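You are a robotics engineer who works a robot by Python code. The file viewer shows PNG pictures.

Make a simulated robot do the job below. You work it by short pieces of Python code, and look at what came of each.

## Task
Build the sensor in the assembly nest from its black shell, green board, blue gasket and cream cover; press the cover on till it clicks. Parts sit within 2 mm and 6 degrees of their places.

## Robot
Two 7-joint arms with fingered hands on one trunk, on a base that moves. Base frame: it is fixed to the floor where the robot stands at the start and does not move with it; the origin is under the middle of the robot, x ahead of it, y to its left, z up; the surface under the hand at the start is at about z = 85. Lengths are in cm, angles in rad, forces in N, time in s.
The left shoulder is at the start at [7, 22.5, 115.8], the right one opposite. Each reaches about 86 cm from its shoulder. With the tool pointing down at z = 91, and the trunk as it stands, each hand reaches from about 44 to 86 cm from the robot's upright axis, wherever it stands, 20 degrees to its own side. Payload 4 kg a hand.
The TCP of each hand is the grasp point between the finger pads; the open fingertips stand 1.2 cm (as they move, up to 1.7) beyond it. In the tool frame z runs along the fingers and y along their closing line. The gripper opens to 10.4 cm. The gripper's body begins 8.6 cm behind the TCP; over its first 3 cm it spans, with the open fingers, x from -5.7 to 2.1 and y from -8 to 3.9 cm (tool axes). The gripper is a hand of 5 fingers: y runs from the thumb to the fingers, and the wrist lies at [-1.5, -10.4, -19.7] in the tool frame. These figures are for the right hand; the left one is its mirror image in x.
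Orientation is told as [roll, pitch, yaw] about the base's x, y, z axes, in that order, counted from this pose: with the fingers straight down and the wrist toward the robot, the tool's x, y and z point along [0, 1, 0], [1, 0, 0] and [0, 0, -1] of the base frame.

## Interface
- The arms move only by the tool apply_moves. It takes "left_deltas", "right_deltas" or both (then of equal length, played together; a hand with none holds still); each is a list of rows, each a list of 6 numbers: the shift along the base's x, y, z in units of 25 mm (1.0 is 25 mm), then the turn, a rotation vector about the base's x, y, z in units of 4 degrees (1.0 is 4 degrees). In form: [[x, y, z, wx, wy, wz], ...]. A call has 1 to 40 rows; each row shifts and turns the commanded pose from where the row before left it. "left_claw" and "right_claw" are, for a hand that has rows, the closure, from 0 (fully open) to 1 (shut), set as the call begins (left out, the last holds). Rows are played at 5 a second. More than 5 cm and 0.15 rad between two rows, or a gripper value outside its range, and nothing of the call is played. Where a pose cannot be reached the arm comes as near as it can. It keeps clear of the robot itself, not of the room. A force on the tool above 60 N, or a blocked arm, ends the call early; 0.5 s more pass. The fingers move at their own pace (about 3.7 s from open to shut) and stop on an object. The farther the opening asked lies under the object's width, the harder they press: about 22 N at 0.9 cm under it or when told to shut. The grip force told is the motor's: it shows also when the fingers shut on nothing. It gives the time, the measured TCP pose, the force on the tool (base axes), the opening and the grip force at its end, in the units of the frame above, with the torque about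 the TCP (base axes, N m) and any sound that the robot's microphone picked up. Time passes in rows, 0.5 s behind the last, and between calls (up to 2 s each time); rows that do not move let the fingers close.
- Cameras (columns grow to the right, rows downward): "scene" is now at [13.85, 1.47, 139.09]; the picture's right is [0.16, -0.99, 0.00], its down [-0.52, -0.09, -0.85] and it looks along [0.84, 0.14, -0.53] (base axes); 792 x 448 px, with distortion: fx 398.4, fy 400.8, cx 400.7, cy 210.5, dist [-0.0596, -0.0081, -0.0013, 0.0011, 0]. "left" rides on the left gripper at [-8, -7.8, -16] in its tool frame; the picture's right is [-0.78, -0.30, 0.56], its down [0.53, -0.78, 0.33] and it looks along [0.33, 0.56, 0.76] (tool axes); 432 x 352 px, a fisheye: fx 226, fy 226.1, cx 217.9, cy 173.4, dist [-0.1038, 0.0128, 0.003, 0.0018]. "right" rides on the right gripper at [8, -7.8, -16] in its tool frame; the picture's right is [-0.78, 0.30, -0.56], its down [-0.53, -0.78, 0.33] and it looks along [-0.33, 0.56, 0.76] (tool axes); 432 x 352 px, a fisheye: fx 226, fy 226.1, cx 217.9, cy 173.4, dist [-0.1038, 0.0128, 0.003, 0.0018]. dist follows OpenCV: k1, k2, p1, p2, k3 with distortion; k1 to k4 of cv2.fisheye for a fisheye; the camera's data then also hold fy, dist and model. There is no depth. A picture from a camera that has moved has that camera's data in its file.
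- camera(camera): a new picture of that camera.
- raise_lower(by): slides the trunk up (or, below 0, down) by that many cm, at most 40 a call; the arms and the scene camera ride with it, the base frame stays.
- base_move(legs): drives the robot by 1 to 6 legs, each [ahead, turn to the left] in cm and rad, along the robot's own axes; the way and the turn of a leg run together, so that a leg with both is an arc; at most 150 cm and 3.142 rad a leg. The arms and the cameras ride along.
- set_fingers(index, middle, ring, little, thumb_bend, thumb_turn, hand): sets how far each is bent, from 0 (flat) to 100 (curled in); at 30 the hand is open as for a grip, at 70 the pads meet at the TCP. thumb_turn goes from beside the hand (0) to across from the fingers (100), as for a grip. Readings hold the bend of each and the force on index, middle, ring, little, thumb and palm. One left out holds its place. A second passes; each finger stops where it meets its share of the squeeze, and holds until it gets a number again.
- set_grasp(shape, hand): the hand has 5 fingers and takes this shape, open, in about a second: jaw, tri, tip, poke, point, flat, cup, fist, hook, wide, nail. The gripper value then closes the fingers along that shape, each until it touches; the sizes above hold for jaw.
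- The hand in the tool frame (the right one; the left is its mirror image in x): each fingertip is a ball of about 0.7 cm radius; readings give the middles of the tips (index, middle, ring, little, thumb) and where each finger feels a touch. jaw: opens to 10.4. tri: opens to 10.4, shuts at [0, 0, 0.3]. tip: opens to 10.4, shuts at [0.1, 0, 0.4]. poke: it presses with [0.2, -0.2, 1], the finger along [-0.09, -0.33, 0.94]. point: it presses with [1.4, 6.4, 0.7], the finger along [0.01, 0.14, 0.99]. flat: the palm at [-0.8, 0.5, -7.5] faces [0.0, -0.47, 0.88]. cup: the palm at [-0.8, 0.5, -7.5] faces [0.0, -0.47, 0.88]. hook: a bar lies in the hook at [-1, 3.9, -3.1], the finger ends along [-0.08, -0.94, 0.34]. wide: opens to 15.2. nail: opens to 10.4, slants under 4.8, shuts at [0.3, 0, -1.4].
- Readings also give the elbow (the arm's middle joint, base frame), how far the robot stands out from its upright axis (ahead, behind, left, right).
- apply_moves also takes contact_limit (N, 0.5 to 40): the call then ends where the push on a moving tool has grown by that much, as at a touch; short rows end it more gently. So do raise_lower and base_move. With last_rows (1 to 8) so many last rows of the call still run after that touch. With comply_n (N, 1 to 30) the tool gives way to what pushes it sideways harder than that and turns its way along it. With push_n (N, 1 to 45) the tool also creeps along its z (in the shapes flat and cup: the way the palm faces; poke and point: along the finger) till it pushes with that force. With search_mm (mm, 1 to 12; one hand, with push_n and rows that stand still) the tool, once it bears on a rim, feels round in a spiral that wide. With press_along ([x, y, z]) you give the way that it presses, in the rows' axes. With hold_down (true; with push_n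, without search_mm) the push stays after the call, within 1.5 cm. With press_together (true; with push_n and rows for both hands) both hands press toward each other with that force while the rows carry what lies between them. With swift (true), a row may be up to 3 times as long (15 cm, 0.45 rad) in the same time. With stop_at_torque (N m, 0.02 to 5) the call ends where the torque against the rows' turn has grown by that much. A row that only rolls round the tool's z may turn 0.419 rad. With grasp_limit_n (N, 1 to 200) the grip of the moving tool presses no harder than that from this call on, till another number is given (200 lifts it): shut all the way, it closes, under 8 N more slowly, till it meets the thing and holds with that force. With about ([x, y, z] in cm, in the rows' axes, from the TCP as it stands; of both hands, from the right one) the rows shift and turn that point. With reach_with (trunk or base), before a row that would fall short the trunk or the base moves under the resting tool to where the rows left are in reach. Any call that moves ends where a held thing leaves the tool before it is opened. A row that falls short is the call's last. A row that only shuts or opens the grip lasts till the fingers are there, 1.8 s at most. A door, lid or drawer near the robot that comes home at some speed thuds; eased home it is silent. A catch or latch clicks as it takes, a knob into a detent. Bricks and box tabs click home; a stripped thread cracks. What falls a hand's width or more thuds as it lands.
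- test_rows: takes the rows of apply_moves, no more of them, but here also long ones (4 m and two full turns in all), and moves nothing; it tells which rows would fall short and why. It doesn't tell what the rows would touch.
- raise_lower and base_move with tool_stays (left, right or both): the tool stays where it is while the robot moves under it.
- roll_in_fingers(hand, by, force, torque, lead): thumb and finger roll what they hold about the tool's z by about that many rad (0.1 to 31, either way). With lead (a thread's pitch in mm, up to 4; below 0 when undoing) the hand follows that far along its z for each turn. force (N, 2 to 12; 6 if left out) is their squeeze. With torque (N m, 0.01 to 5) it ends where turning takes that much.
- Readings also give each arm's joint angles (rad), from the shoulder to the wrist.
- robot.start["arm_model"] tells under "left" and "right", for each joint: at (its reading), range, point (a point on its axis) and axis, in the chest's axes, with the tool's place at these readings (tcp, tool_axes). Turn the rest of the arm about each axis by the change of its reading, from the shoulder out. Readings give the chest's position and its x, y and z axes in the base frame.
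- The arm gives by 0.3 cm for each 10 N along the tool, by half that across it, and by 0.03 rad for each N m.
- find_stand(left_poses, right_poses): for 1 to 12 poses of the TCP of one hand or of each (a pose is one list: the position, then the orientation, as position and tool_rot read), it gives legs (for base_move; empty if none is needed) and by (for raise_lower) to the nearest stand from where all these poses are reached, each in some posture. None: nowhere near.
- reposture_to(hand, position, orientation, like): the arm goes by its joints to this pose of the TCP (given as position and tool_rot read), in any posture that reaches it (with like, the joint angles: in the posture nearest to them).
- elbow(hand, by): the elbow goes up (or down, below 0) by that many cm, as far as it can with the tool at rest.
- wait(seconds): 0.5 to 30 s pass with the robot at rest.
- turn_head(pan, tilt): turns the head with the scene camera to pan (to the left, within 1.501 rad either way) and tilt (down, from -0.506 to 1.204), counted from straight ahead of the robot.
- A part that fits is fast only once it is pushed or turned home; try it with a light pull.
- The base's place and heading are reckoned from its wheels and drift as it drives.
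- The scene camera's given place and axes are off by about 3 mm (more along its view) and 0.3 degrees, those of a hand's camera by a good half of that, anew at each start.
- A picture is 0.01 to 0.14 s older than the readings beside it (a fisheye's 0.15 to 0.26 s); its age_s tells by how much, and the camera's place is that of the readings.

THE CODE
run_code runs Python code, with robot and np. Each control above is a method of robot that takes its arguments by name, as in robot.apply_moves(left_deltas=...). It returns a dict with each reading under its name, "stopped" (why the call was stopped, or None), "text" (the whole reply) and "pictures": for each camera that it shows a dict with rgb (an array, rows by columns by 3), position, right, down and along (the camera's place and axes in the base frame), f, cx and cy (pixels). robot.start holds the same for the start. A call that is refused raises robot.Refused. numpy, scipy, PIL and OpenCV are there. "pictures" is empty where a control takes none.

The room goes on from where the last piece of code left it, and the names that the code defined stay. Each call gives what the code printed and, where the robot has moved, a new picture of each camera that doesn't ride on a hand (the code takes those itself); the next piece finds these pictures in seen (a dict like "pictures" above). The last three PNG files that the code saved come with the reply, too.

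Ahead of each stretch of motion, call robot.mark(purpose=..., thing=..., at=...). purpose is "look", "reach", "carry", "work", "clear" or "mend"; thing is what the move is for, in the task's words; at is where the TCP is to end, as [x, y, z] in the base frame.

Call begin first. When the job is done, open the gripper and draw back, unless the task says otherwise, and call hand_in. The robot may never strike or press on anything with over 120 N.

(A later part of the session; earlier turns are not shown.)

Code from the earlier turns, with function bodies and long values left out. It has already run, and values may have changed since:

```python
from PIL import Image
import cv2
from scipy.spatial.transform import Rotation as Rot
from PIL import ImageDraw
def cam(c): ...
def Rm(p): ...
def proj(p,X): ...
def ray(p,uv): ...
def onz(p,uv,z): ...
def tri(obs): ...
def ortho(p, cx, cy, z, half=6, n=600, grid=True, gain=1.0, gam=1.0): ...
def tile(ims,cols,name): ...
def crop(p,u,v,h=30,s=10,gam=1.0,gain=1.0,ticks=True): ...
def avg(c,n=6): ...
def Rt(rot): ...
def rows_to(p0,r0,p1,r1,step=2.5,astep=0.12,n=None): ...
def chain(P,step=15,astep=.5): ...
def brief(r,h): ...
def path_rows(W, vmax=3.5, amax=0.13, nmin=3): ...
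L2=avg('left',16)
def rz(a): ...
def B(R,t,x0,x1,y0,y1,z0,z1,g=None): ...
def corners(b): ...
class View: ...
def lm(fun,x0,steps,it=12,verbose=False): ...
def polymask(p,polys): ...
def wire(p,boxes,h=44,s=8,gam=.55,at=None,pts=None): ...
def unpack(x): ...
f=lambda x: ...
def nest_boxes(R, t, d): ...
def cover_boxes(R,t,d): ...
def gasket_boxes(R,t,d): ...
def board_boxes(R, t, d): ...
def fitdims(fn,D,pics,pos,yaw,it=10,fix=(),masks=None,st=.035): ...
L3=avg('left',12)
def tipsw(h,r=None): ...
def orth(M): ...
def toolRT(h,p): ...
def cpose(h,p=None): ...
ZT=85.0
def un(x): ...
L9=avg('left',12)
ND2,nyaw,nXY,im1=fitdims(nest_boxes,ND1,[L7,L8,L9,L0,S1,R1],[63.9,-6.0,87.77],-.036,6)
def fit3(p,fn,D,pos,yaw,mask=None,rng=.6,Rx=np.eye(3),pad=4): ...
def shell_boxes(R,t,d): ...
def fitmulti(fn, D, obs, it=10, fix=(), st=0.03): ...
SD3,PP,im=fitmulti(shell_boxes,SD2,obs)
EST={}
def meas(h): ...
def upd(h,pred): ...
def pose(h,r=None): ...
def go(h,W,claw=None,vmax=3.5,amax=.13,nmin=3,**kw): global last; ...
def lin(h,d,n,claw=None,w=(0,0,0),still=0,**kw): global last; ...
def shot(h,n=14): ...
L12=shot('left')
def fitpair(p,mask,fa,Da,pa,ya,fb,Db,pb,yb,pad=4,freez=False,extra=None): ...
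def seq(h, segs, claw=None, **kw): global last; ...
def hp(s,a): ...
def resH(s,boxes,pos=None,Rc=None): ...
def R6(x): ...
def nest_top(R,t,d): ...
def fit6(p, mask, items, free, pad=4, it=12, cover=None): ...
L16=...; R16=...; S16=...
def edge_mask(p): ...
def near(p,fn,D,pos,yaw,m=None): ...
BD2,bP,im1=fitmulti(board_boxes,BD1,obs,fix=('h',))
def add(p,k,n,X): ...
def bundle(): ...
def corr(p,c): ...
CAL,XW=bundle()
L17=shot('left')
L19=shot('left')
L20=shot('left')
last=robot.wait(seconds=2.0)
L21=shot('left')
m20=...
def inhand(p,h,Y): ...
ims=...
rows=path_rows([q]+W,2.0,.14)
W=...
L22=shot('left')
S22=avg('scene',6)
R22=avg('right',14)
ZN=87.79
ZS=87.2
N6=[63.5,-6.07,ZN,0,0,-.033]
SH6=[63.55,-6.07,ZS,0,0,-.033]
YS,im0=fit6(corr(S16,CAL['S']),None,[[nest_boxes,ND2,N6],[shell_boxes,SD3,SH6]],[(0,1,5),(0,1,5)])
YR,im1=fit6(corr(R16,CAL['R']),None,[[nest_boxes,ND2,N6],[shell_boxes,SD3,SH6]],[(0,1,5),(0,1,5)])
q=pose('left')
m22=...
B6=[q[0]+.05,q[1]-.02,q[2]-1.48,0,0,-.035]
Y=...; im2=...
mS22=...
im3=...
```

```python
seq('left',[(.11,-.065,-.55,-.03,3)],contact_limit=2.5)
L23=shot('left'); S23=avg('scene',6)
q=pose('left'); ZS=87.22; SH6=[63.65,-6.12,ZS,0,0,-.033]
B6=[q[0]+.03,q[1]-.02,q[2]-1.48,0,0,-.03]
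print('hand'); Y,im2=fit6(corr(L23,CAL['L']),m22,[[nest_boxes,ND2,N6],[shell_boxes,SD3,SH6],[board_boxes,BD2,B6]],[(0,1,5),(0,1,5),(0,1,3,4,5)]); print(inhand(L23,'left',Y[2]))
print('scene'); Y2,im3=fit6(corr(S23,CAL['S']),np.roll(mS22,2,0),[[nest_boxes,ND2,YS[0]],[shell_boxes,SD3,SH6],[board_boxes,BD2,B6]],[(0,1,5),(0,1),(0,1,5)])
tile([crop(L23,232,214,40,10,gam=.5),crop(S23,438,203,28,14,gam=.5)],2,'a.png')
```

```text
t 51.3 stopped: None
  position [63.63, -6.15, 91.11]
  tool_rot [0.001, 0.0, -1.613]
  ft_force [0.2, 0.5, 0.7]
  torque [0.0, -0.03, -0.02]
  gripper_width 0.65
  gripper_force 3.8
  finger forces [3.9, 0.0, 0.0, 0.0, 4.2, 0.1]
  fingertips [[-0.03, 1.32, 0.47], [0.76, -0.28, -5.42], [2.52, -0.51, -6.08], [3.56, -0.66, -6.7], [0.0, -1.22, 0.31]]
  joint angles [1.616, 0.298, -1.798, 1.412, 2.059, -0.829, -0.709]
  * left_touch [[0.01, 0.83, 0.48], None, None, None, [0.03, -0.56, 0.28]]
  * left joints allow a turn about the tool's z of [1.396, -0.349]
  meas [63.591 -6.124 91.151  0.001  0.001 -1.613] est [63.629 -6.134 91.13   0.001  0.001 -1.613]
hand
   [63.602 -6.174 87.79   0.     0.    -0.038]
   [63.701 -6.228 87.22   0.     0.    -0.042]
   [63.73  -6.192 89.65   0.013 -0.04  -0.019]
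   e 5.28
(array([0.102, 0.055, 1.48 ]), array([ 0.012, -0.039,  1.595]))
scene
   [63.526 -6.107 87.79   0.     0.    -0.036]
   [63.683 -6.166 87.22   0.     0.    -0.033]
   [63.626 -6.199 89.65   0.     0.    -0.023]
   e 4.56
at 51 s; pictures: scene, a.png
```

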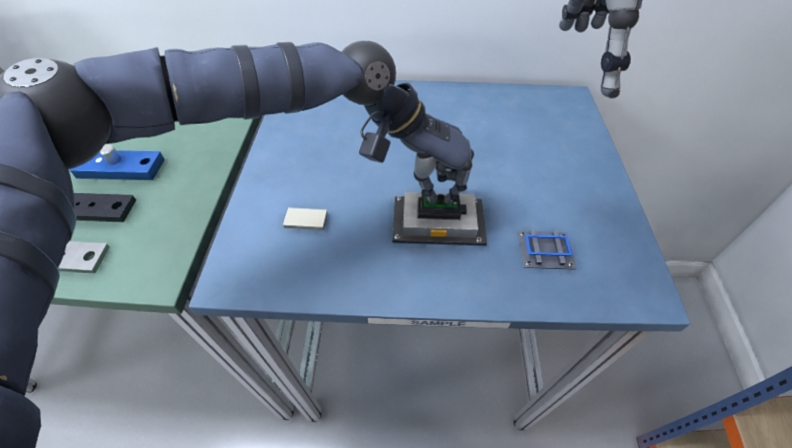

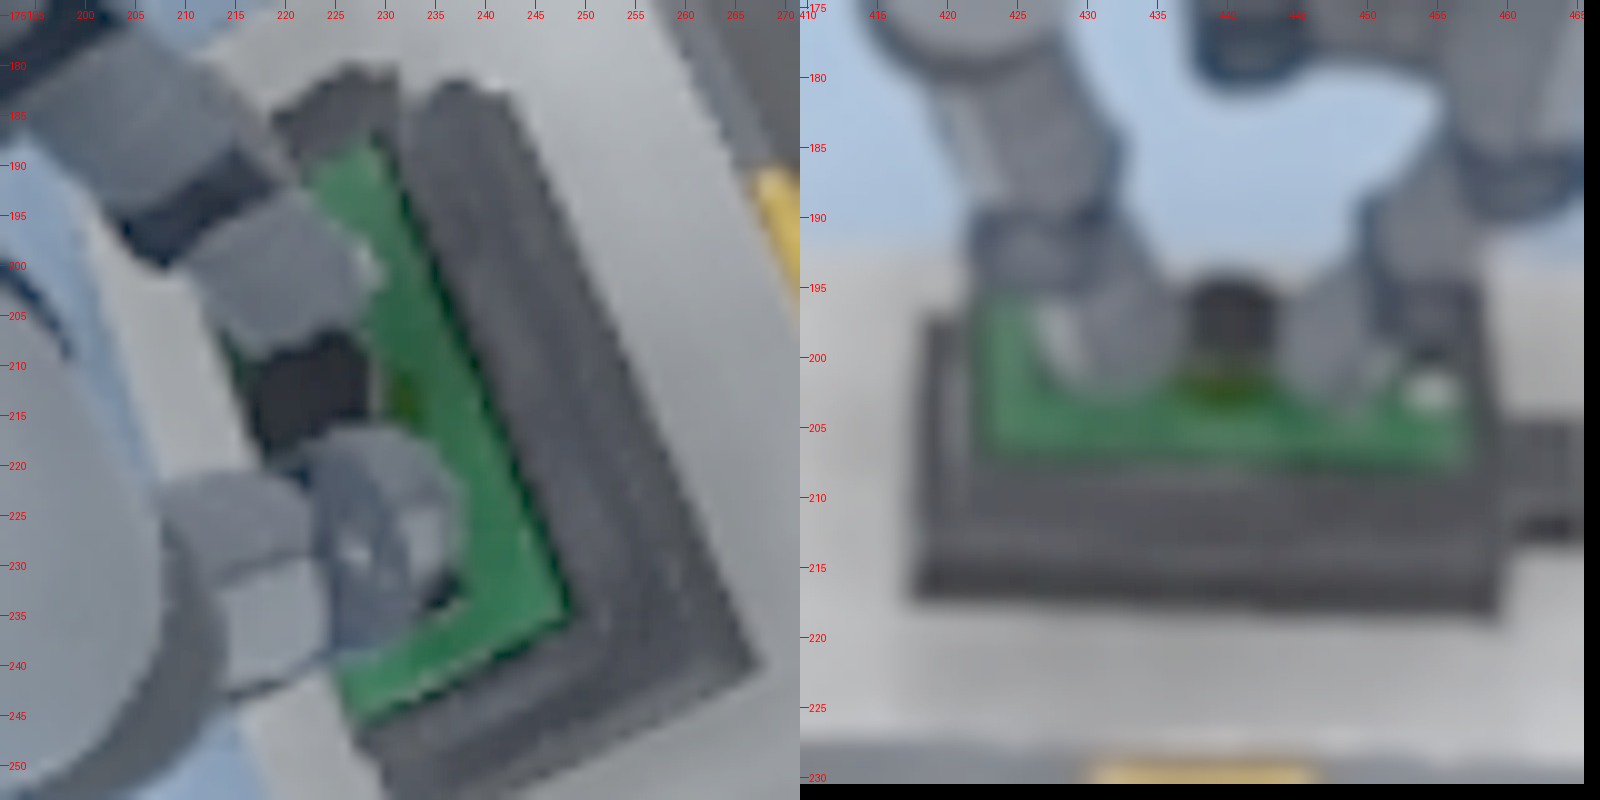

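```python
seq('left',[(0,0,-.2,-.012,1),(0,0,-1.15,0,8)],contact_limit=2.0)
L24=shot('left'); S24=avg('scene',6)
q=pose('left')
B6=[q[0]+.05,q[1]-.04,q[2]-1.48,0,0,-.03]
print('hand'); Y,im2=fit6(corr(L24,CAL['L']),m22,[[nest_boxes,ND2,N6],[shell_boxes,SD3,SH6],[board_boxes,BD2,B6]],[(0,1,5),(0,1,5),(0,1,3,4,5)]); print(inhand(L24,'left',Y[2]))
tile([crop(L24,232,214,40,10,gam=.5),crop(S24,438,203,28,14,gam=.5)],2,'a.png')
```

```text
t 52.3 stopped: stopped in row 2 (left hand): the force on the tool changed by as much as was asked; the commanded pose now lies on the row's line, as far along as the tool got
  position [63.61, -6.16, 91.08]
  tool_rot [0.004, -0.001, -1.618]
  ft_force [-0.6, -0.2, 0.5]
  torque [0.03, 0.0, 0.03]
  gripper_width 0.68
  gripper_force 2.8
  finger forces [4.1, 0.1, 0.0, 0.1, 4.2, 0.1]
  fingertips [[-0.03, 1.32, 0.47], [0.76, -0.28, -5.42], [2.52, -0.51, -6.08], [3.56, -0.66, -6.7], [0.0, -1.22, 0.31]]
  joint angles [1.613, 0.298, -1.794, 1.412, 2.058, -0.833, -0.716]
  * left_touch [[-0.01, 0.86, 0.52], None, None, None, [0.08, -0.61, 0.32]]
  * left joints allow a turn about the tool's z of [1.396, -0.524]
  * stopped in row 2 (left hand) the force on the tool changed by as much as was asked; the commanded pose now lies on the row's line, as far along as the tool got
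  meas [63.552 -6.16  91.154  0.004 -0.001 -1.619] est [63.552 -6.16  91.154  0.004 -0.001 -1.619]
hand
   [63.542 -6.128 87.79   0.     0.    -0.031]
   [63.676 -6.276 87.22   0.     0.    -0.042]
   [63.686 -6.191 89.674 -0.027 -0.092 -0.04 ]
   e 5.3
(array([0.129, 0.023, 1.481]), array([-0.025, -0.089,  1.578]))
at 52 s; pictures: scene, a.png
```

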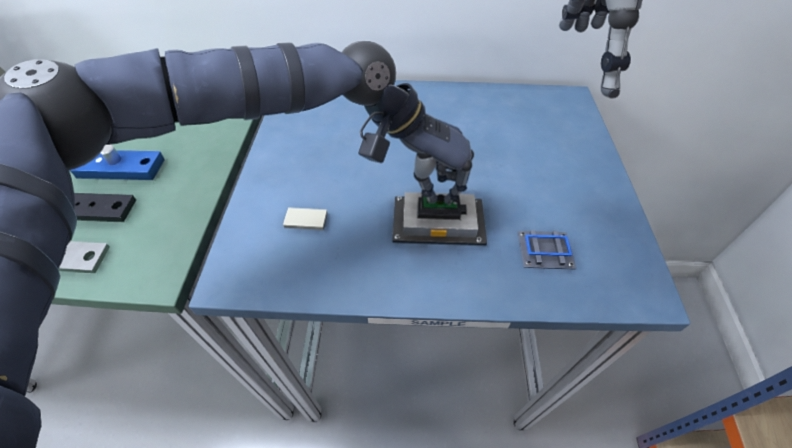

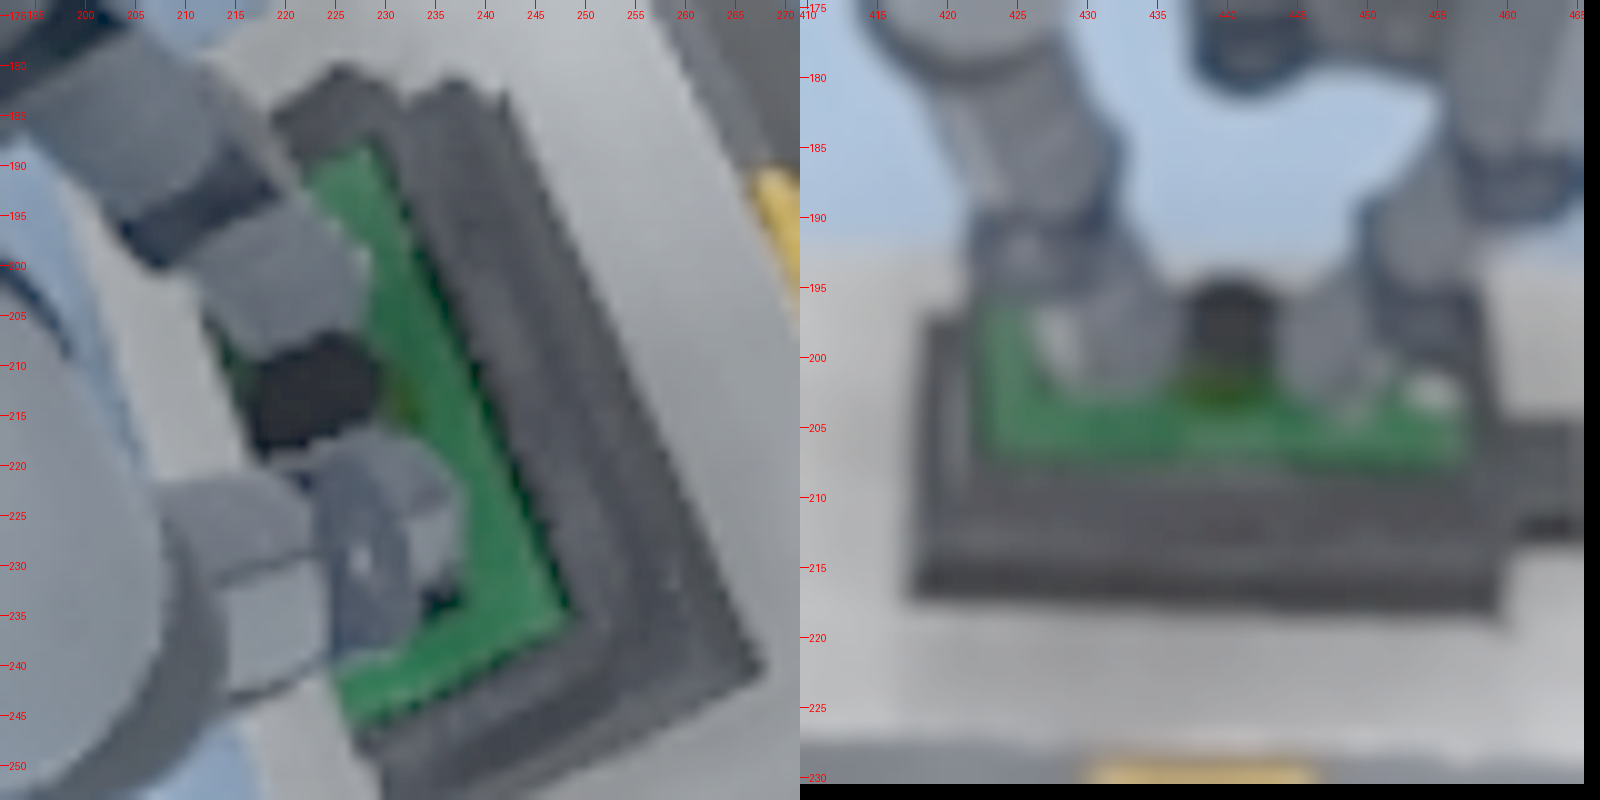

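```python
L24b=shot('left',30); S24b=avg('scene',8); R24=avg('right',24)
ims=[]
for p in (L21,L22,L23,L24b):
    q=p['est']; pc=corr(p,CAL['L'])
    Rb=Rot.from_euler('xyz',q[3:]).as_matrix()@rz(1.58); tb=q[:3]+Rt(q[3:])@[.05,.02,1.48]
    im=crop(p,232,216,33,10,gam=.5); d=ImageDraw.Draw(im)
    for pts,col in (([[-1.08,-2.56,.16],[1.08,-2.56,.16],[1.08,2.56,.16],[-1.08,2.56,.16],[-1.08,-2.56,.16]],(255,255,0)),([[.68*np.cos(a),.68*np.sin(a),1.14] for a in np.linspace(0,6.283,30)],(255,0,0))):
        c=(proj(pc,np.array(pts)@Rb.T+tb)-[199,183]+.5)*10; d.line([tuple(a) for a in c],fill=col)
    ims.append(im)
tile(ims,2,'a.png')
q=pose('left')
for z in (1.4,1.48,1.56):
    B6=[q[0]+.08,q[1]-.04,q[2]-z,0,-.03,-.03]
    Y,im2=fit6(corr(L24b,CAL['L']),m22,[[nest_boxes,ND2,N6],[shell_boxes,SD3,SH6],[board_boxes,BD2,B6]],[(0,1,5),(0,1,5),(0,1,3,4,5)],cover=(1,2))
```

```text
[63.523 -6.108 87.79   0.     0.    -0.032]
   [63.685 -6.302 87.22   0.     0.    -0.041]
   [63.685 -6.138 89.754  0.03  -0.098 -0.023]
   e 5.42
   [63.52  -6.107 87.79   0.     0.    -0.032]
   [63.682 -6.295 87.22   0.     0.    -0.042]
   [63.74  -6.194 89.674 -0.007 -0.165 -0.028]
   e 5.39
   [63.519 -6.106 87.79   0.     0.    -0.032]
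   [63.678 -6.275 87.22   0.     0.    -0.043]
   [63.711 -6.203 89.594 -0.012 -0.039 -0.033]
   e 5.44
at 52 s; pictures: a.png
```

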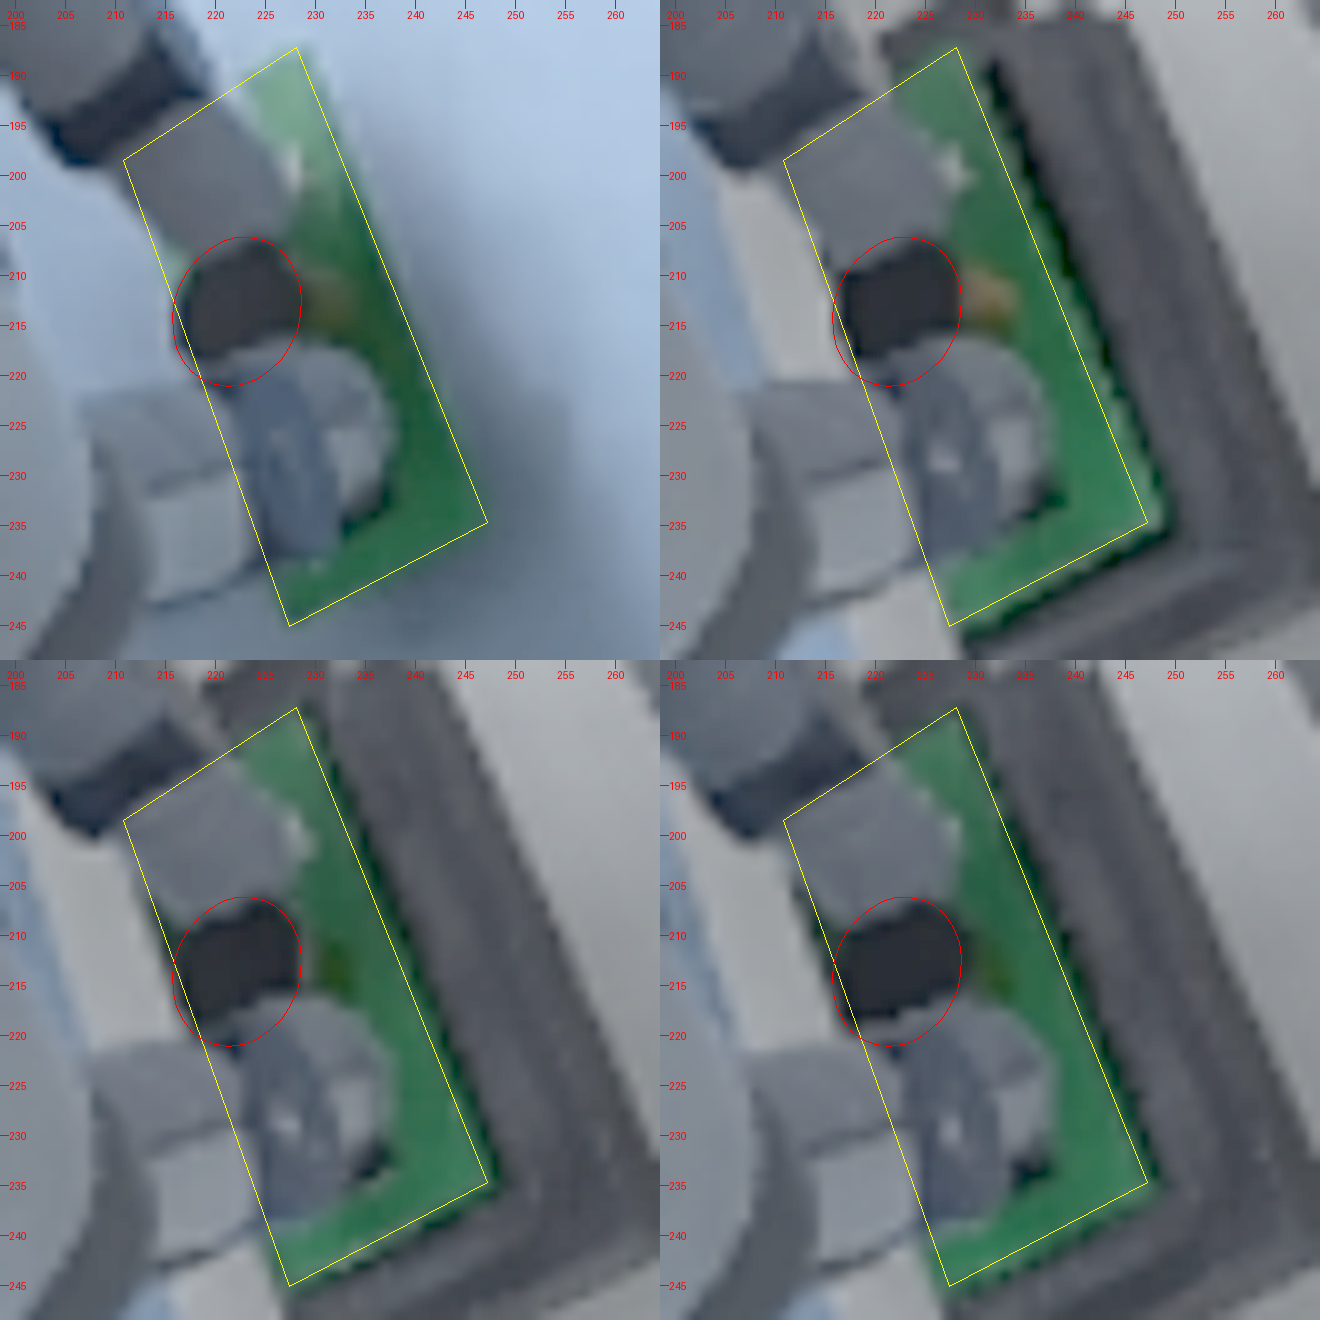

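```python
EST['left'][:3]=[63.6,-6.15,91.1]
seq('left',[(-.05,.04,0,0,1),(0,0,-.25,0,2),(0,0,0,0,2)],contact_limit=4.0)
L25=shot('left',20); S25=avg('scene',6)
def held_outline(p,h=40,s=10):
    q=p['est']; pc=corr(p,CAL['L'])
    Rb=Rot.from_euler('xyz',q[3:]).as_matrix()@rz(1.58); tb=q[:3]+Rt(q[3:])@[.05,.02,1.48]
    im=crop(p,232,216,h,s,gam=.5); d=ImageDraw.Draw(im)
    pts=[[-1.08,-2.56,.16],[1.08,-2.56,.16],[1.08,2.56,.16],[-1.08,2.56,.16],[-1.08,-2.56,.16]]
    c=(proj(pc,np.array(pts)@Rb.T+tb)-[232-h,216-h]+.5)*s; d.line([tuple(a) for a in c],fill=(255,255,0)); return im
tile([held_outline(L25),crop(S25,438,203,28,14,gam=.5)],2,'a.png')
```

```text
t 53.7 stopped: stopped in row 5 (left hand): the force on the tool changed by as much as was asked; the commanded pose now lies on the row's line, as far along as the tool got
  position [63.58, -6.13, 91.09]
  tool_rot [0.003, 0.0, -1.628]
  ft_force [-0.4, 0.5, 0.3]
  torque [0.01, -0.01, 0.0]
  gripper_width 0.5
  gripper_force 3.1
  finger forces [4.5, 0.1, 0.0, 0.1, 4.8, 0.0]
  fingertips [[-0.03, 1.32, 0.47], [0.76, -0.28, -5.42], [2.52, -0.65, -6.19], [3.68, -0.68, -6.63], [0.03, -1.2, 0.32]]
  joint angles [1.609, 0.3, -1.789, 1.41, 2.058, -0.84, -0.726]
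  * left_mean force [-1.39, 0.63, 5.39]
  * left_touch [[-0.03, 0.78, 0.51], None, None, None, [0.07, -0.58, 0.42]]
  * right_mean force [-0.13, 0.03, 0.75]
  * left joints allow a turn about the tool's z of [1.396, -0.349]
  * stopped in row 5 (left hand) the force on the tool changed by as much as was asked; the commanded pose now lies on the row's line, as far along as the tool got
  meas [63.563 -6.082 91.119  0.003  0.    -1.628] est [63.563 -6.082 91.119  0.003  0.    -1.628]
at 54 s; pictures: scene, a.png
```

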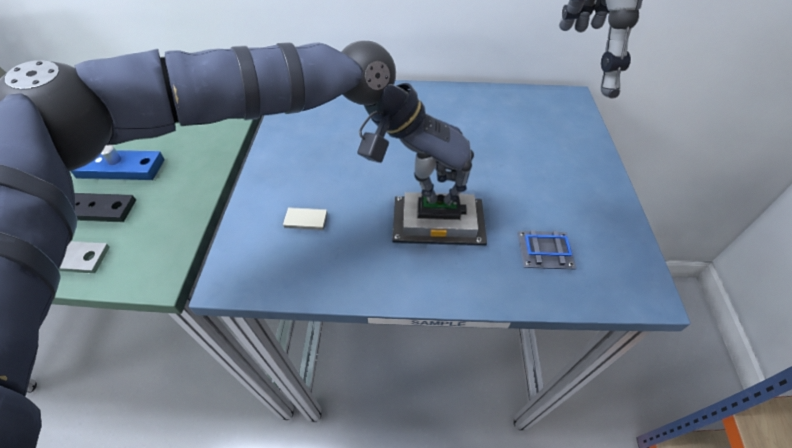

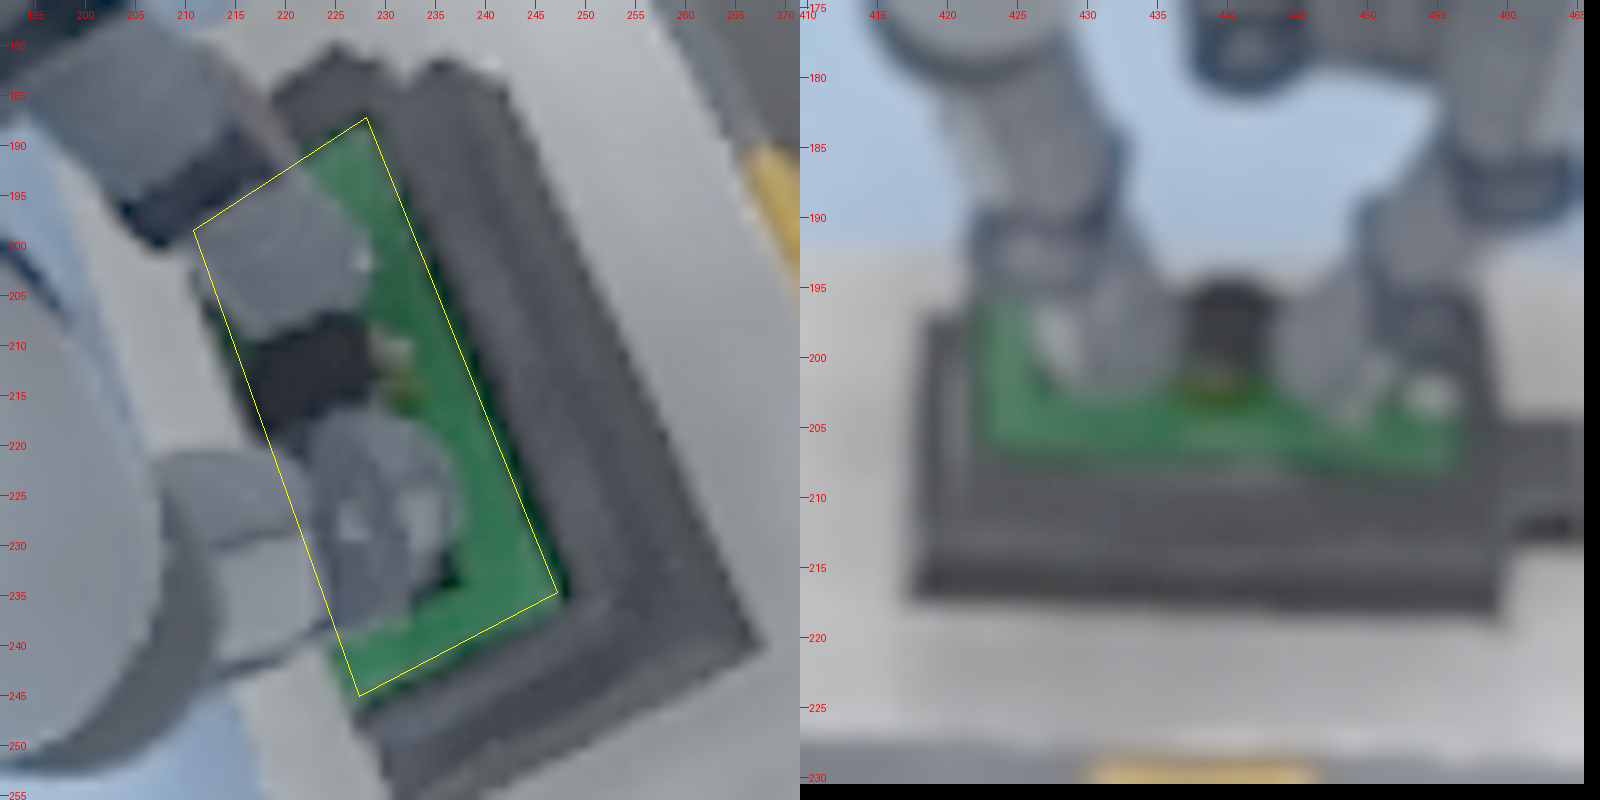

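```python
def rect(p,c,yaw,z,hx=2.4,hy=4.2,res=.01):
    xs=np.arange(hx,-hx,-res); ys=np.arange(hy,-hy,-res)
    P=np.stack([xs[:,None]+0*ys[None],0*xs[:,None]+ys[None],np.zeros((len(xs),len(ys)))],-1)@rz(yaw).T+[c[0],c[1],z]
    uv=proj(p,P).astype(np.float32)
    return cv2.remap(p['rgb'].astype(np.float32),uv[...,0],uv[...,1],cv2.INTER_CUBIC),xs,ys
def rect_im(a,xs,ys,rects=(),gam=.5):
    im=Image.fromarray((255*(np.clip(a,0,255)/255)**gam).astype(np.uint8)); d=ImageDraw.Draw(im); res=xs[0]-xs[1]
    for (b_,a_,col) in rects:
        for sx in(-1,1):
            for sy in(-1,1):
                u=(ys[0]-sy*a_)/res; v=(xs[0]-sx*b_)/res
                d.line([(u,v),(u+sy*60,v)],fill=col); d.line([(u,v),(u,v+sx*60)],fill=col)
    return im
def plot(curves,x0,x1,W=840,H=300,ymax=100):
    im=Image.new('RGB',(W,H),'white'); d=ImageDraw.Draw(im)
    for g in np.arange(np.ceil(x0*10)/10,x1,.1):
        u=(g-x0)/(x1-x0)*W; d.line([(u,0),(u,H)],fill=(220,220,220)); d.text((u-10,0),'%.1f'%g,fill='black')
    for x,y,c in curves: d.line([((a-x0)/(x1-x0)*W,H-b/ymax*H) for a,b in zip(x,y)],fill=c)
    return im
pc=corr(L25,CAL['L'])
Y,_=fit6(pc,m22,[[nest_boxes,ND2,[63.5,-6.07,87.93,0,0,-.033]],[shell_boxes,SD3,[63.6,-6.1,87.38,0,0,-.033]],[board_boxes,BD2,[63.68,-6.1,89.62,0,0,-.03]]],[(0,1,5),(0,1,5),(0,1,5)],cover=(1,2))
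a,xs,ys=rect(pc,Y[1][:2],-.036,89.62)
pr=lambda y0,y1:a[:,(ys>y0)&(ys<y1)].mean(1); pe=lambda x0,x1:a[(xs>x0)&(xs<x1)].mean(0)
p1,p2,p3,p4=pr(.5,2.3),pr(-2.3,-.5),pe(-.9,.8),pe(-1.0,-.5)
tile([rect_im(a,xs,ys,[(1.38,2.82,'red'),(1.15,2.59,'yellow')]),rect_im(*rect(corr(S25,CAL['S']),[63.55,-6.12],-.033,89.62),[(1.38,2.82,'red'),(1.15,2.59,'yellow')]),
 plot([(xs,p1[:,1],'green'),(xs,p1[:,0],'red'),(xs,p2[:,1],'cyan'),(xs,p2[:,0],'magenta')],-2.4,-.6,ymax=70,H=400),plot([(ys,p3[:,1],'green'),(ys,p3[:,0],'red'),(-ys,p4[:,1],'cyan'),(-ys,p4[:,0],'magenta')],2.1,3.9,ymax=70,H=400)],2,'a.png')
```

```text
[63.498 -6.017 87.93   0.     0.    -0.037]
   [63.634 -6.136 87.38   0.     0.    -0.037]
   [63.65  -6.096 89.62   0.     0.    -0.056]
   e 5.14
at 54 s; pictures: a.png
```

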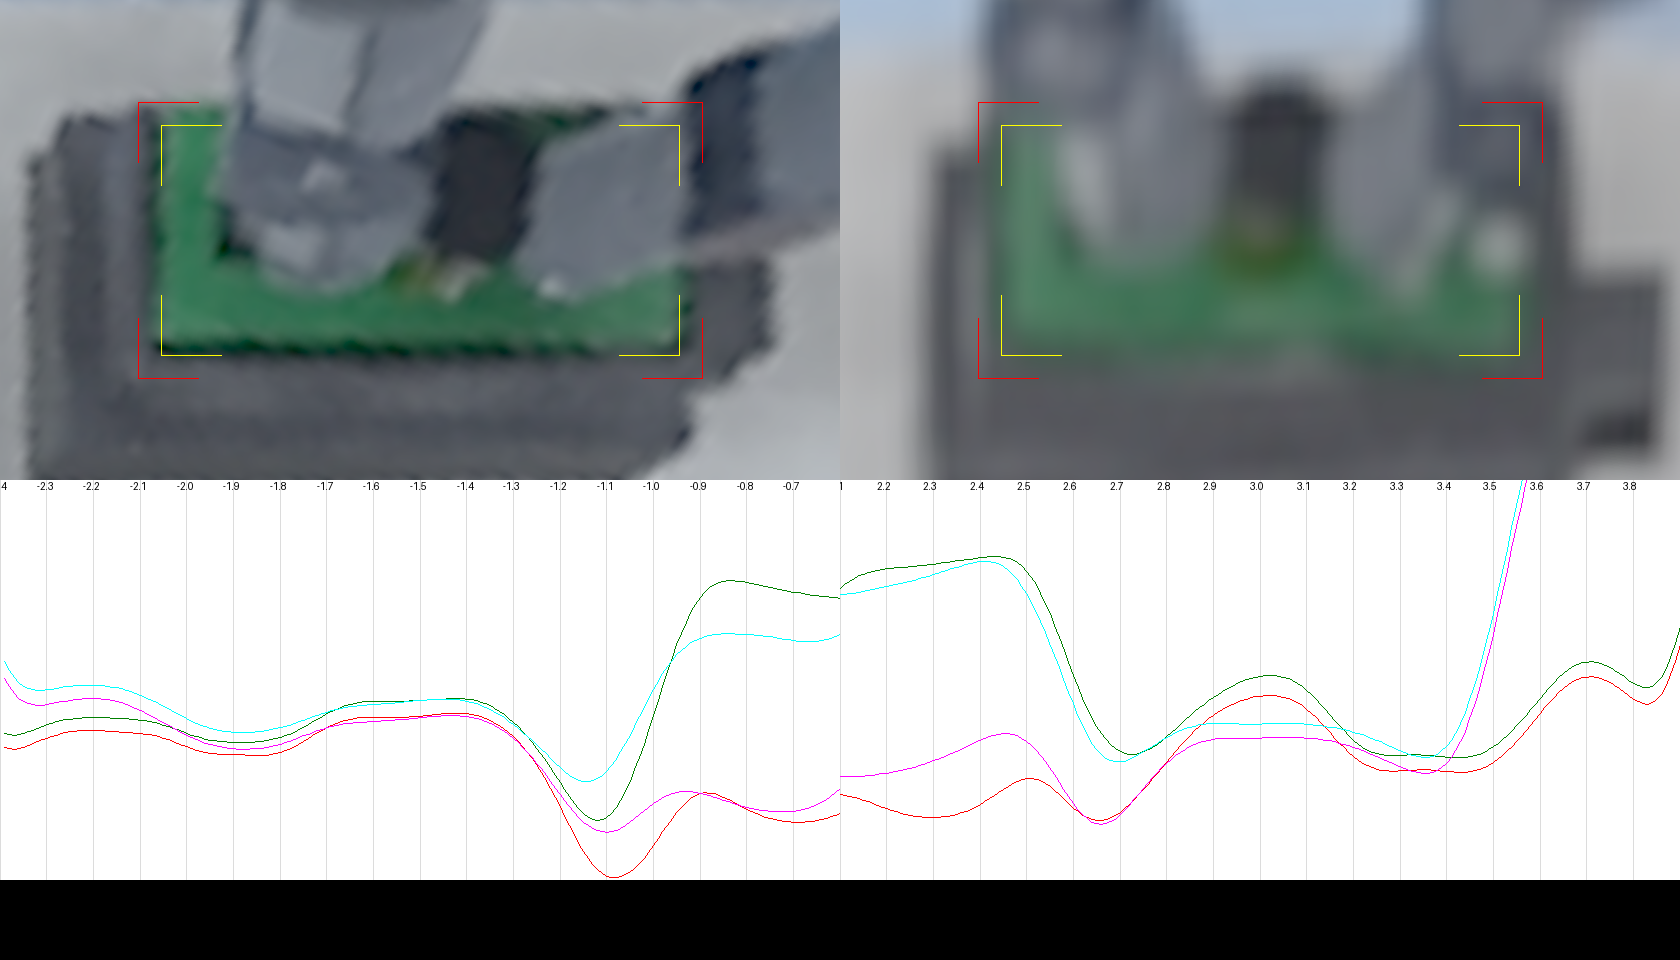

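```python
seq('left',[(-.13,-.04,0.02,.012,2),(0,0,-.45,0,4)],contact_limit=2.5)
L26=shot('left',20); S26=avg('scene',6)
tile([held_outline(L26),crop(S26,438,203,28,14,gam=.5)],2,'a.png')
```

```text
t 55.2 stopped: stopped in row 5 (left hand): the force on the tool changed by as much as was asked; the commanded pose now lies on the row's line, as far along as the tool got
  position [63.44, -6.02, 91.13]
  tool_rot [0.004, -0.001, -1.618]
  ft_force [-0.3, 0.0, 0.1]
  torque [-0.02, 0.01, 0.02]
  gripper_width 0.66
  gripper_force 2.7
  finger forces [3.8, 0.0, 0.0, 0.0, 4.7, 0.0]
  fingertips [[-0.13, 1.22, 0.36], [0.76, -0.28, -5.42], [2.42, -0.58, -6.12], [3.61, -0.74, -6.62], [0.03, -1.14, 0.3]]
  joint angles [1.611, 0.3, -1.791, 1.415, 2.051, -0.831, -0.71]
  * left_touch [[-0.01, 0.63, 0.4], None, None, None, [0.1, -0.71, 0.39]]
  * left joints allow a turn about the tool's z of [1.571, -0.349]
  * stopped in row 5 (left hand) the force on the tool changed by as much as was asked; the commanded pose now lies on the row's line, as far along as the tool got
  meas [63.483 -6.065 91.06   0.003 -0.002 -1.618] est [63.483 -6.065 91.06   0.003 -0.002 -1.618]
at 55 s; pictures: scene, a.png
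```

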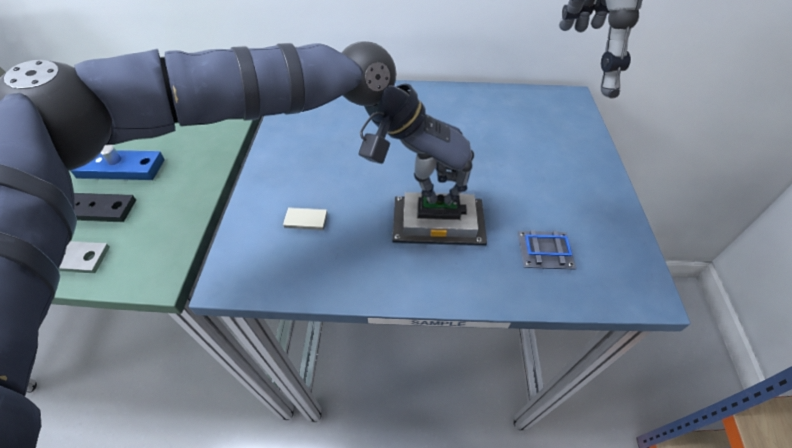

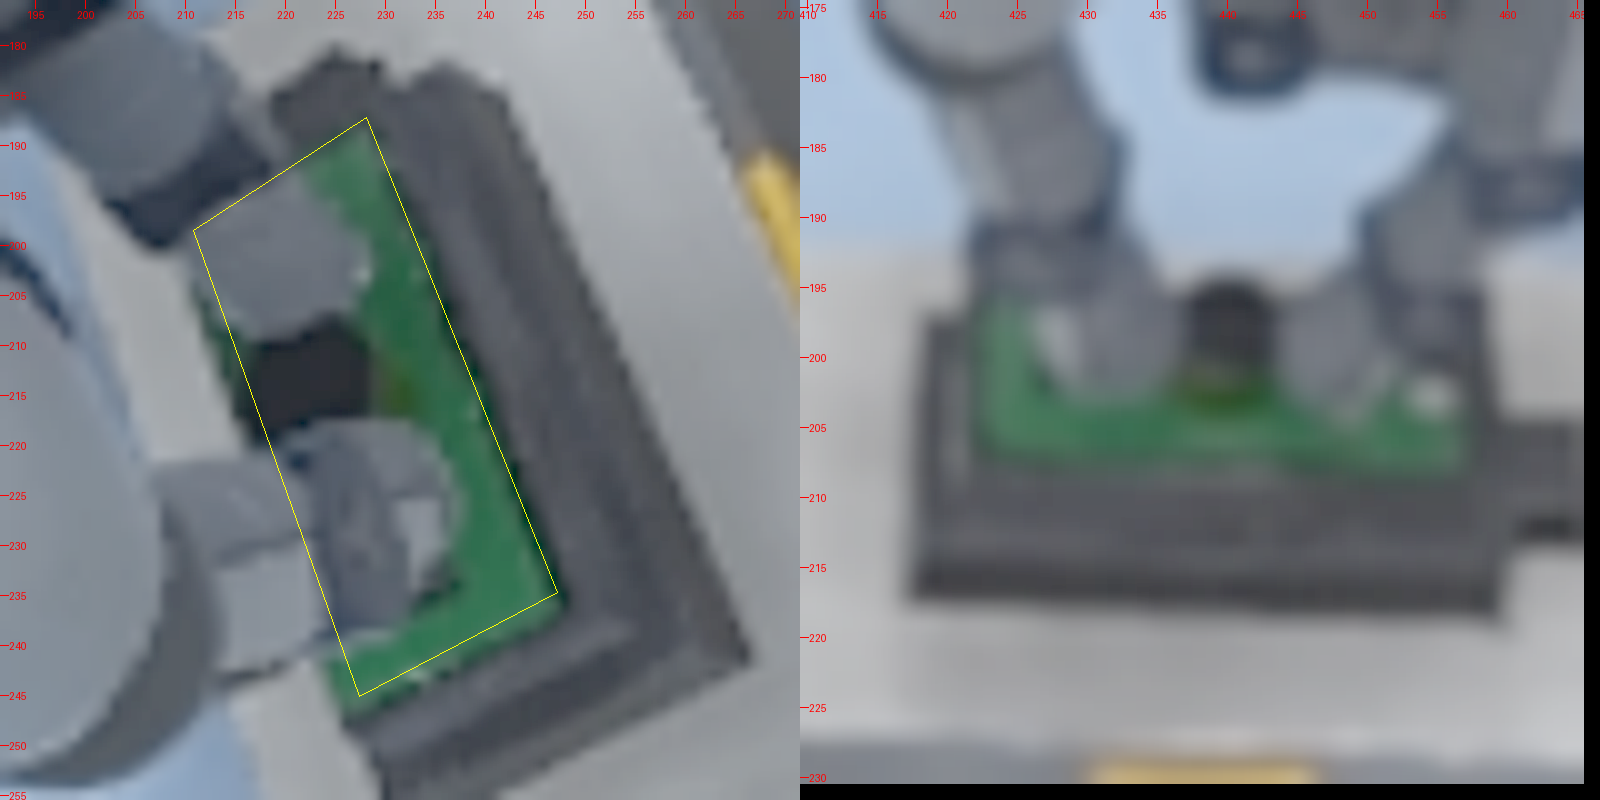

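```python
RR=[(1.38,2.82,'red'),(1.15,2.59,'yellow')]
q2=L12['est']; c12=q2[:3]+Rt(q2[3:])@[-.257,.124,1.42]
ims=[rect_im(*rect(L2,PP[0][:2],-.417,ZT+2.24,2.2,4.0),RR,gam=.45),rect_im(*rect(L9,PP[2][:2],-1.57,ZT+2.24,2.2,4.0),RR,gam=.45),
     rect_im(*rect(L3,PP[1][:2],-.417,ZT+2.24,2.2,4.0),RR,gam=.45),rect_im(*rect(L12,c12[:2],q2[5]+.004,c12[2]+2.24,2.2,4.0),RR,gam=.45),
     rect_im(*rect(L16,bP[0][:2],bP[0][2],ZT+.16,2.2,4.0),[(1.08,2.56,'red')],gam=.7),rect_im(*rect(corr(L26,CAL['L']),[63.62,-6.1],-.036,89.62,2.2,4.0),RR)]
tile(ims,2,'a.png')
```

```text
at 55 s; pictures: a.png
```

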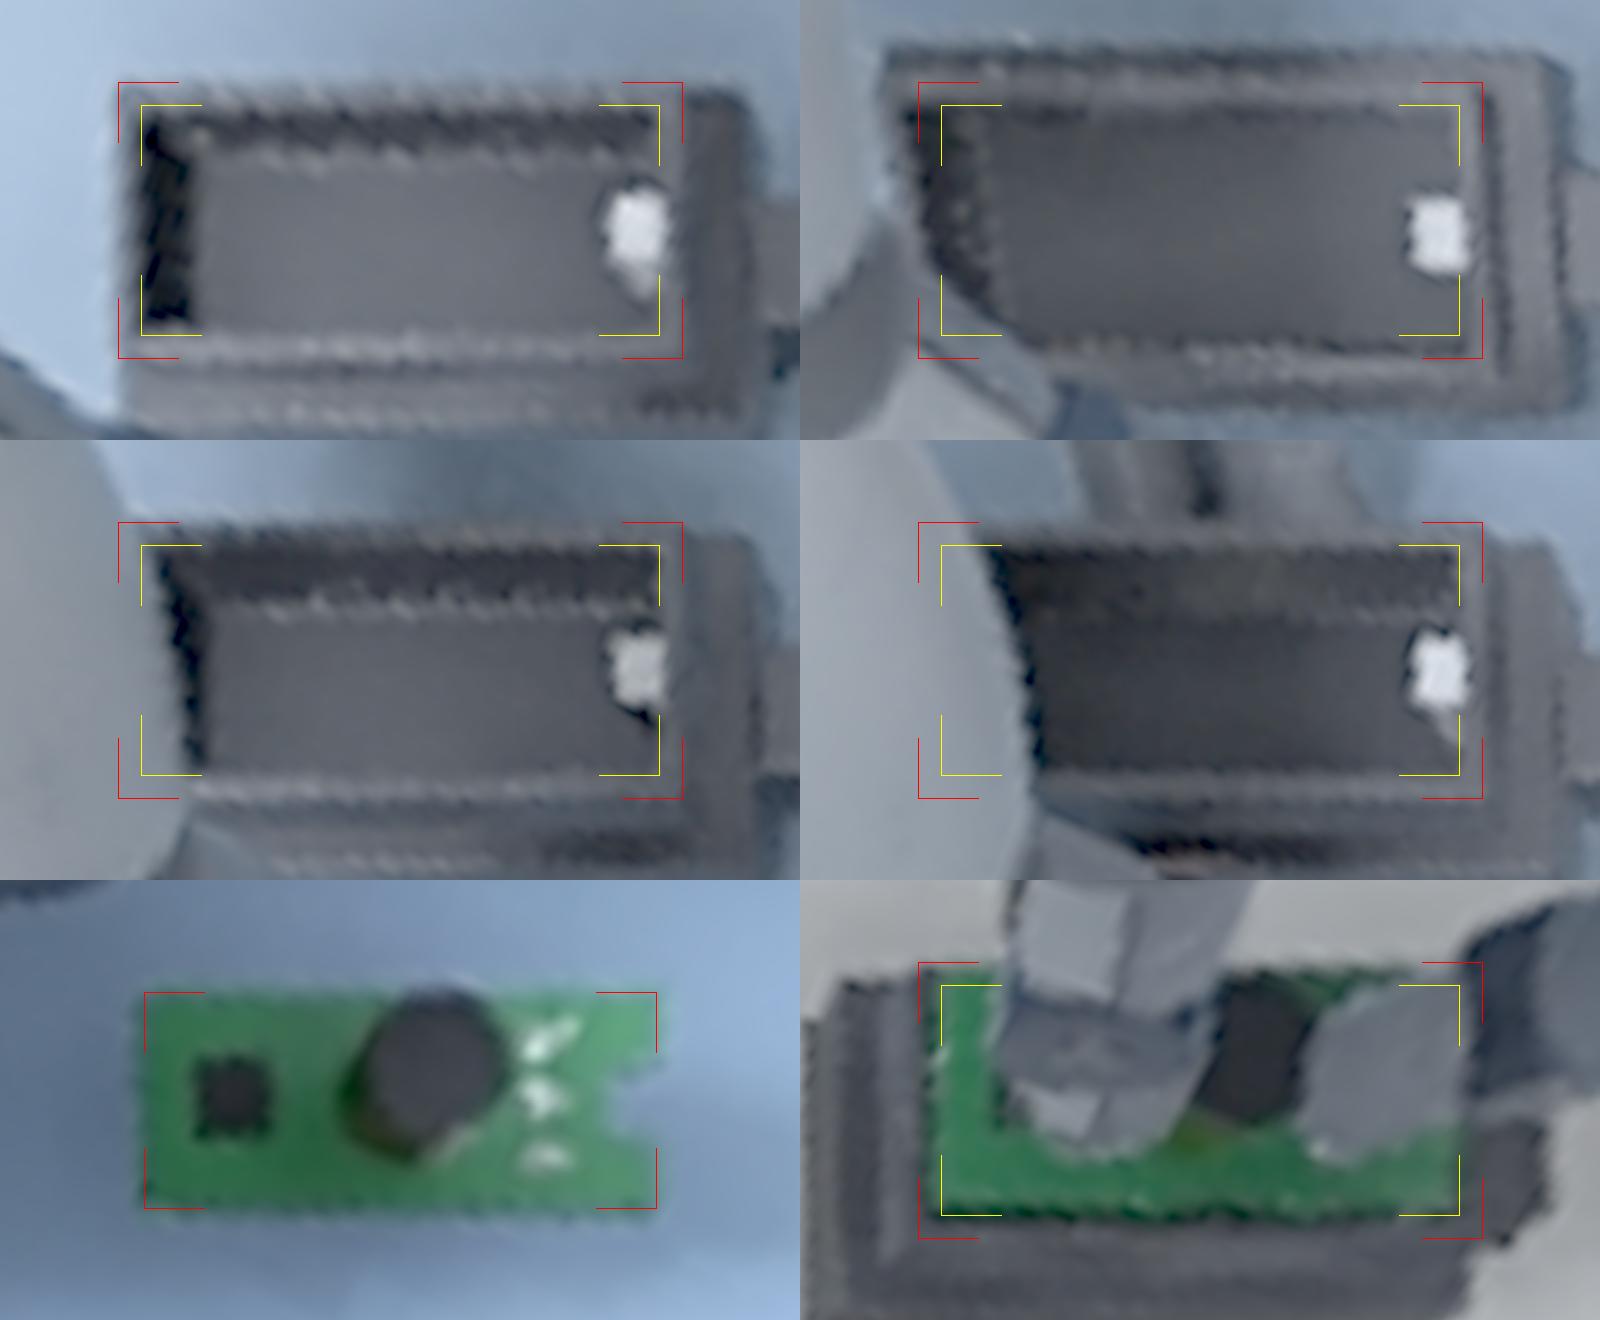

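```python
ZN=87.92; ZS=87.36
N6=[63.45,-6.07,ZN,0,0,-.035]; SH6=[63.57,-6.09,ZS,0,0,-.034]
def joint(pms,fn,D,x0,free=(0,1,2,3,4,5),base=None,prior=None):
    # shell (+nest) fixed in the world; each picture gets its own xy shift
    base=base or ([b[:4]+('n'+b[4],) for b in nest_boxes(R6(N6),N6[:3],ND2)[:9]]+shell_boxes(R6(SH6),SH6[:3],SD3))
    x0=np.array(x0,float); free=list(free); n=len(free)
    ob=lambda x:[b[:4]+('o'+b[4],) for b in fn(R6(x),x[:3],D)]
    Vs=[View(p,base[9:]+ob(x0),mask=m,pad=5,sig=.75 if p['model']=='radial' else .55) for p,m in pms]
    def X(v): x=x0.copy(); x[free]=v[:n]; return x
    ps=lambda v,i:Vs[i].p['position']+[v[n+2*i],v[n+2*i+1],0]
    f=lambda v:np.concatenate([V.resH(base+ob(X(v)),pos=ps(v,i)) for i,V in enumerate(Vs)])
    v,sd,e=lm(f,np.r_[x0[free],np.zeros(2*len(Vs))],np.r_[np.array([.04,.04,.06,.025,.04,.012])[free],[.04]*(2*len(Vs))],15)
    print('rel',X(v)-np.array(SH6),'shifts',v[n:],'e',round(e,3))
    return X(v),sum([V.show(base+ob(X(v)),pos=ps(v,i)) for i,V in enumerate(Vs)],[])
ims=[]
for Lp,Sp,z,sh in ((L22,S22,90.18,0),(L23,S23,89.6,2),(L25,S25,89.55,2),(L26,S26,89.5,2)):
    for t0_ in (0,-.18):
        x,im=joint([(corr(Lp,CAL['L']),m22),(corr(Sp,CAL['S']),np.roll(mS22,sh,0))],board_boxes,BD2,[63.65,-6.1,z,0,t0_,-.03])
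    ims+=im
tile(ims,4,'a.png')
```

```text
rel [-0.022  0.037  2.761  0.013 -0.035  0.047] shifts [-0.067  0.067 -0.046 -0.009] e 5.06
rel [ 0.006  0.026  2.732  0.002 -0.067  0.045] shifts [-0.065  0.065 -0.046 -0.009] e 5.066
rel [ 0.034 -0.041  2.187  0.028  0.046  0.008] shifts [-0.079  0.056 -0.054  0.061] e 4.702
rel [ 0.093 -0.04   2.233  0.042 -0.098  0.022] shifts [-0.084  0.057 -0.054  0.062] e 4.768
rel [ 0.032 -0.059  2.187 -0.018 -0.027 -0.02 ] shifts [-0.068 -0.004 -0.049  0.065] e 4.909
rel [ 0.093 -0.083  2.155 -0.016 -0.075 -0.024] shifts [-0.07  -0.003 -0.052  0.065] e 4.869
rel [ 0.109 -0.066  2.16   0.007 -0.115 -0.007] shifts [-0.027 -0.073 -0.044  0.063] e 4.82
rel [ 0.033 -0.021  2.245  0.021 -0.094 -0.009] shifts [-0.029 -0.069 -0.048  0.067] e 4.828
at 55 s; pictures: a.png
```

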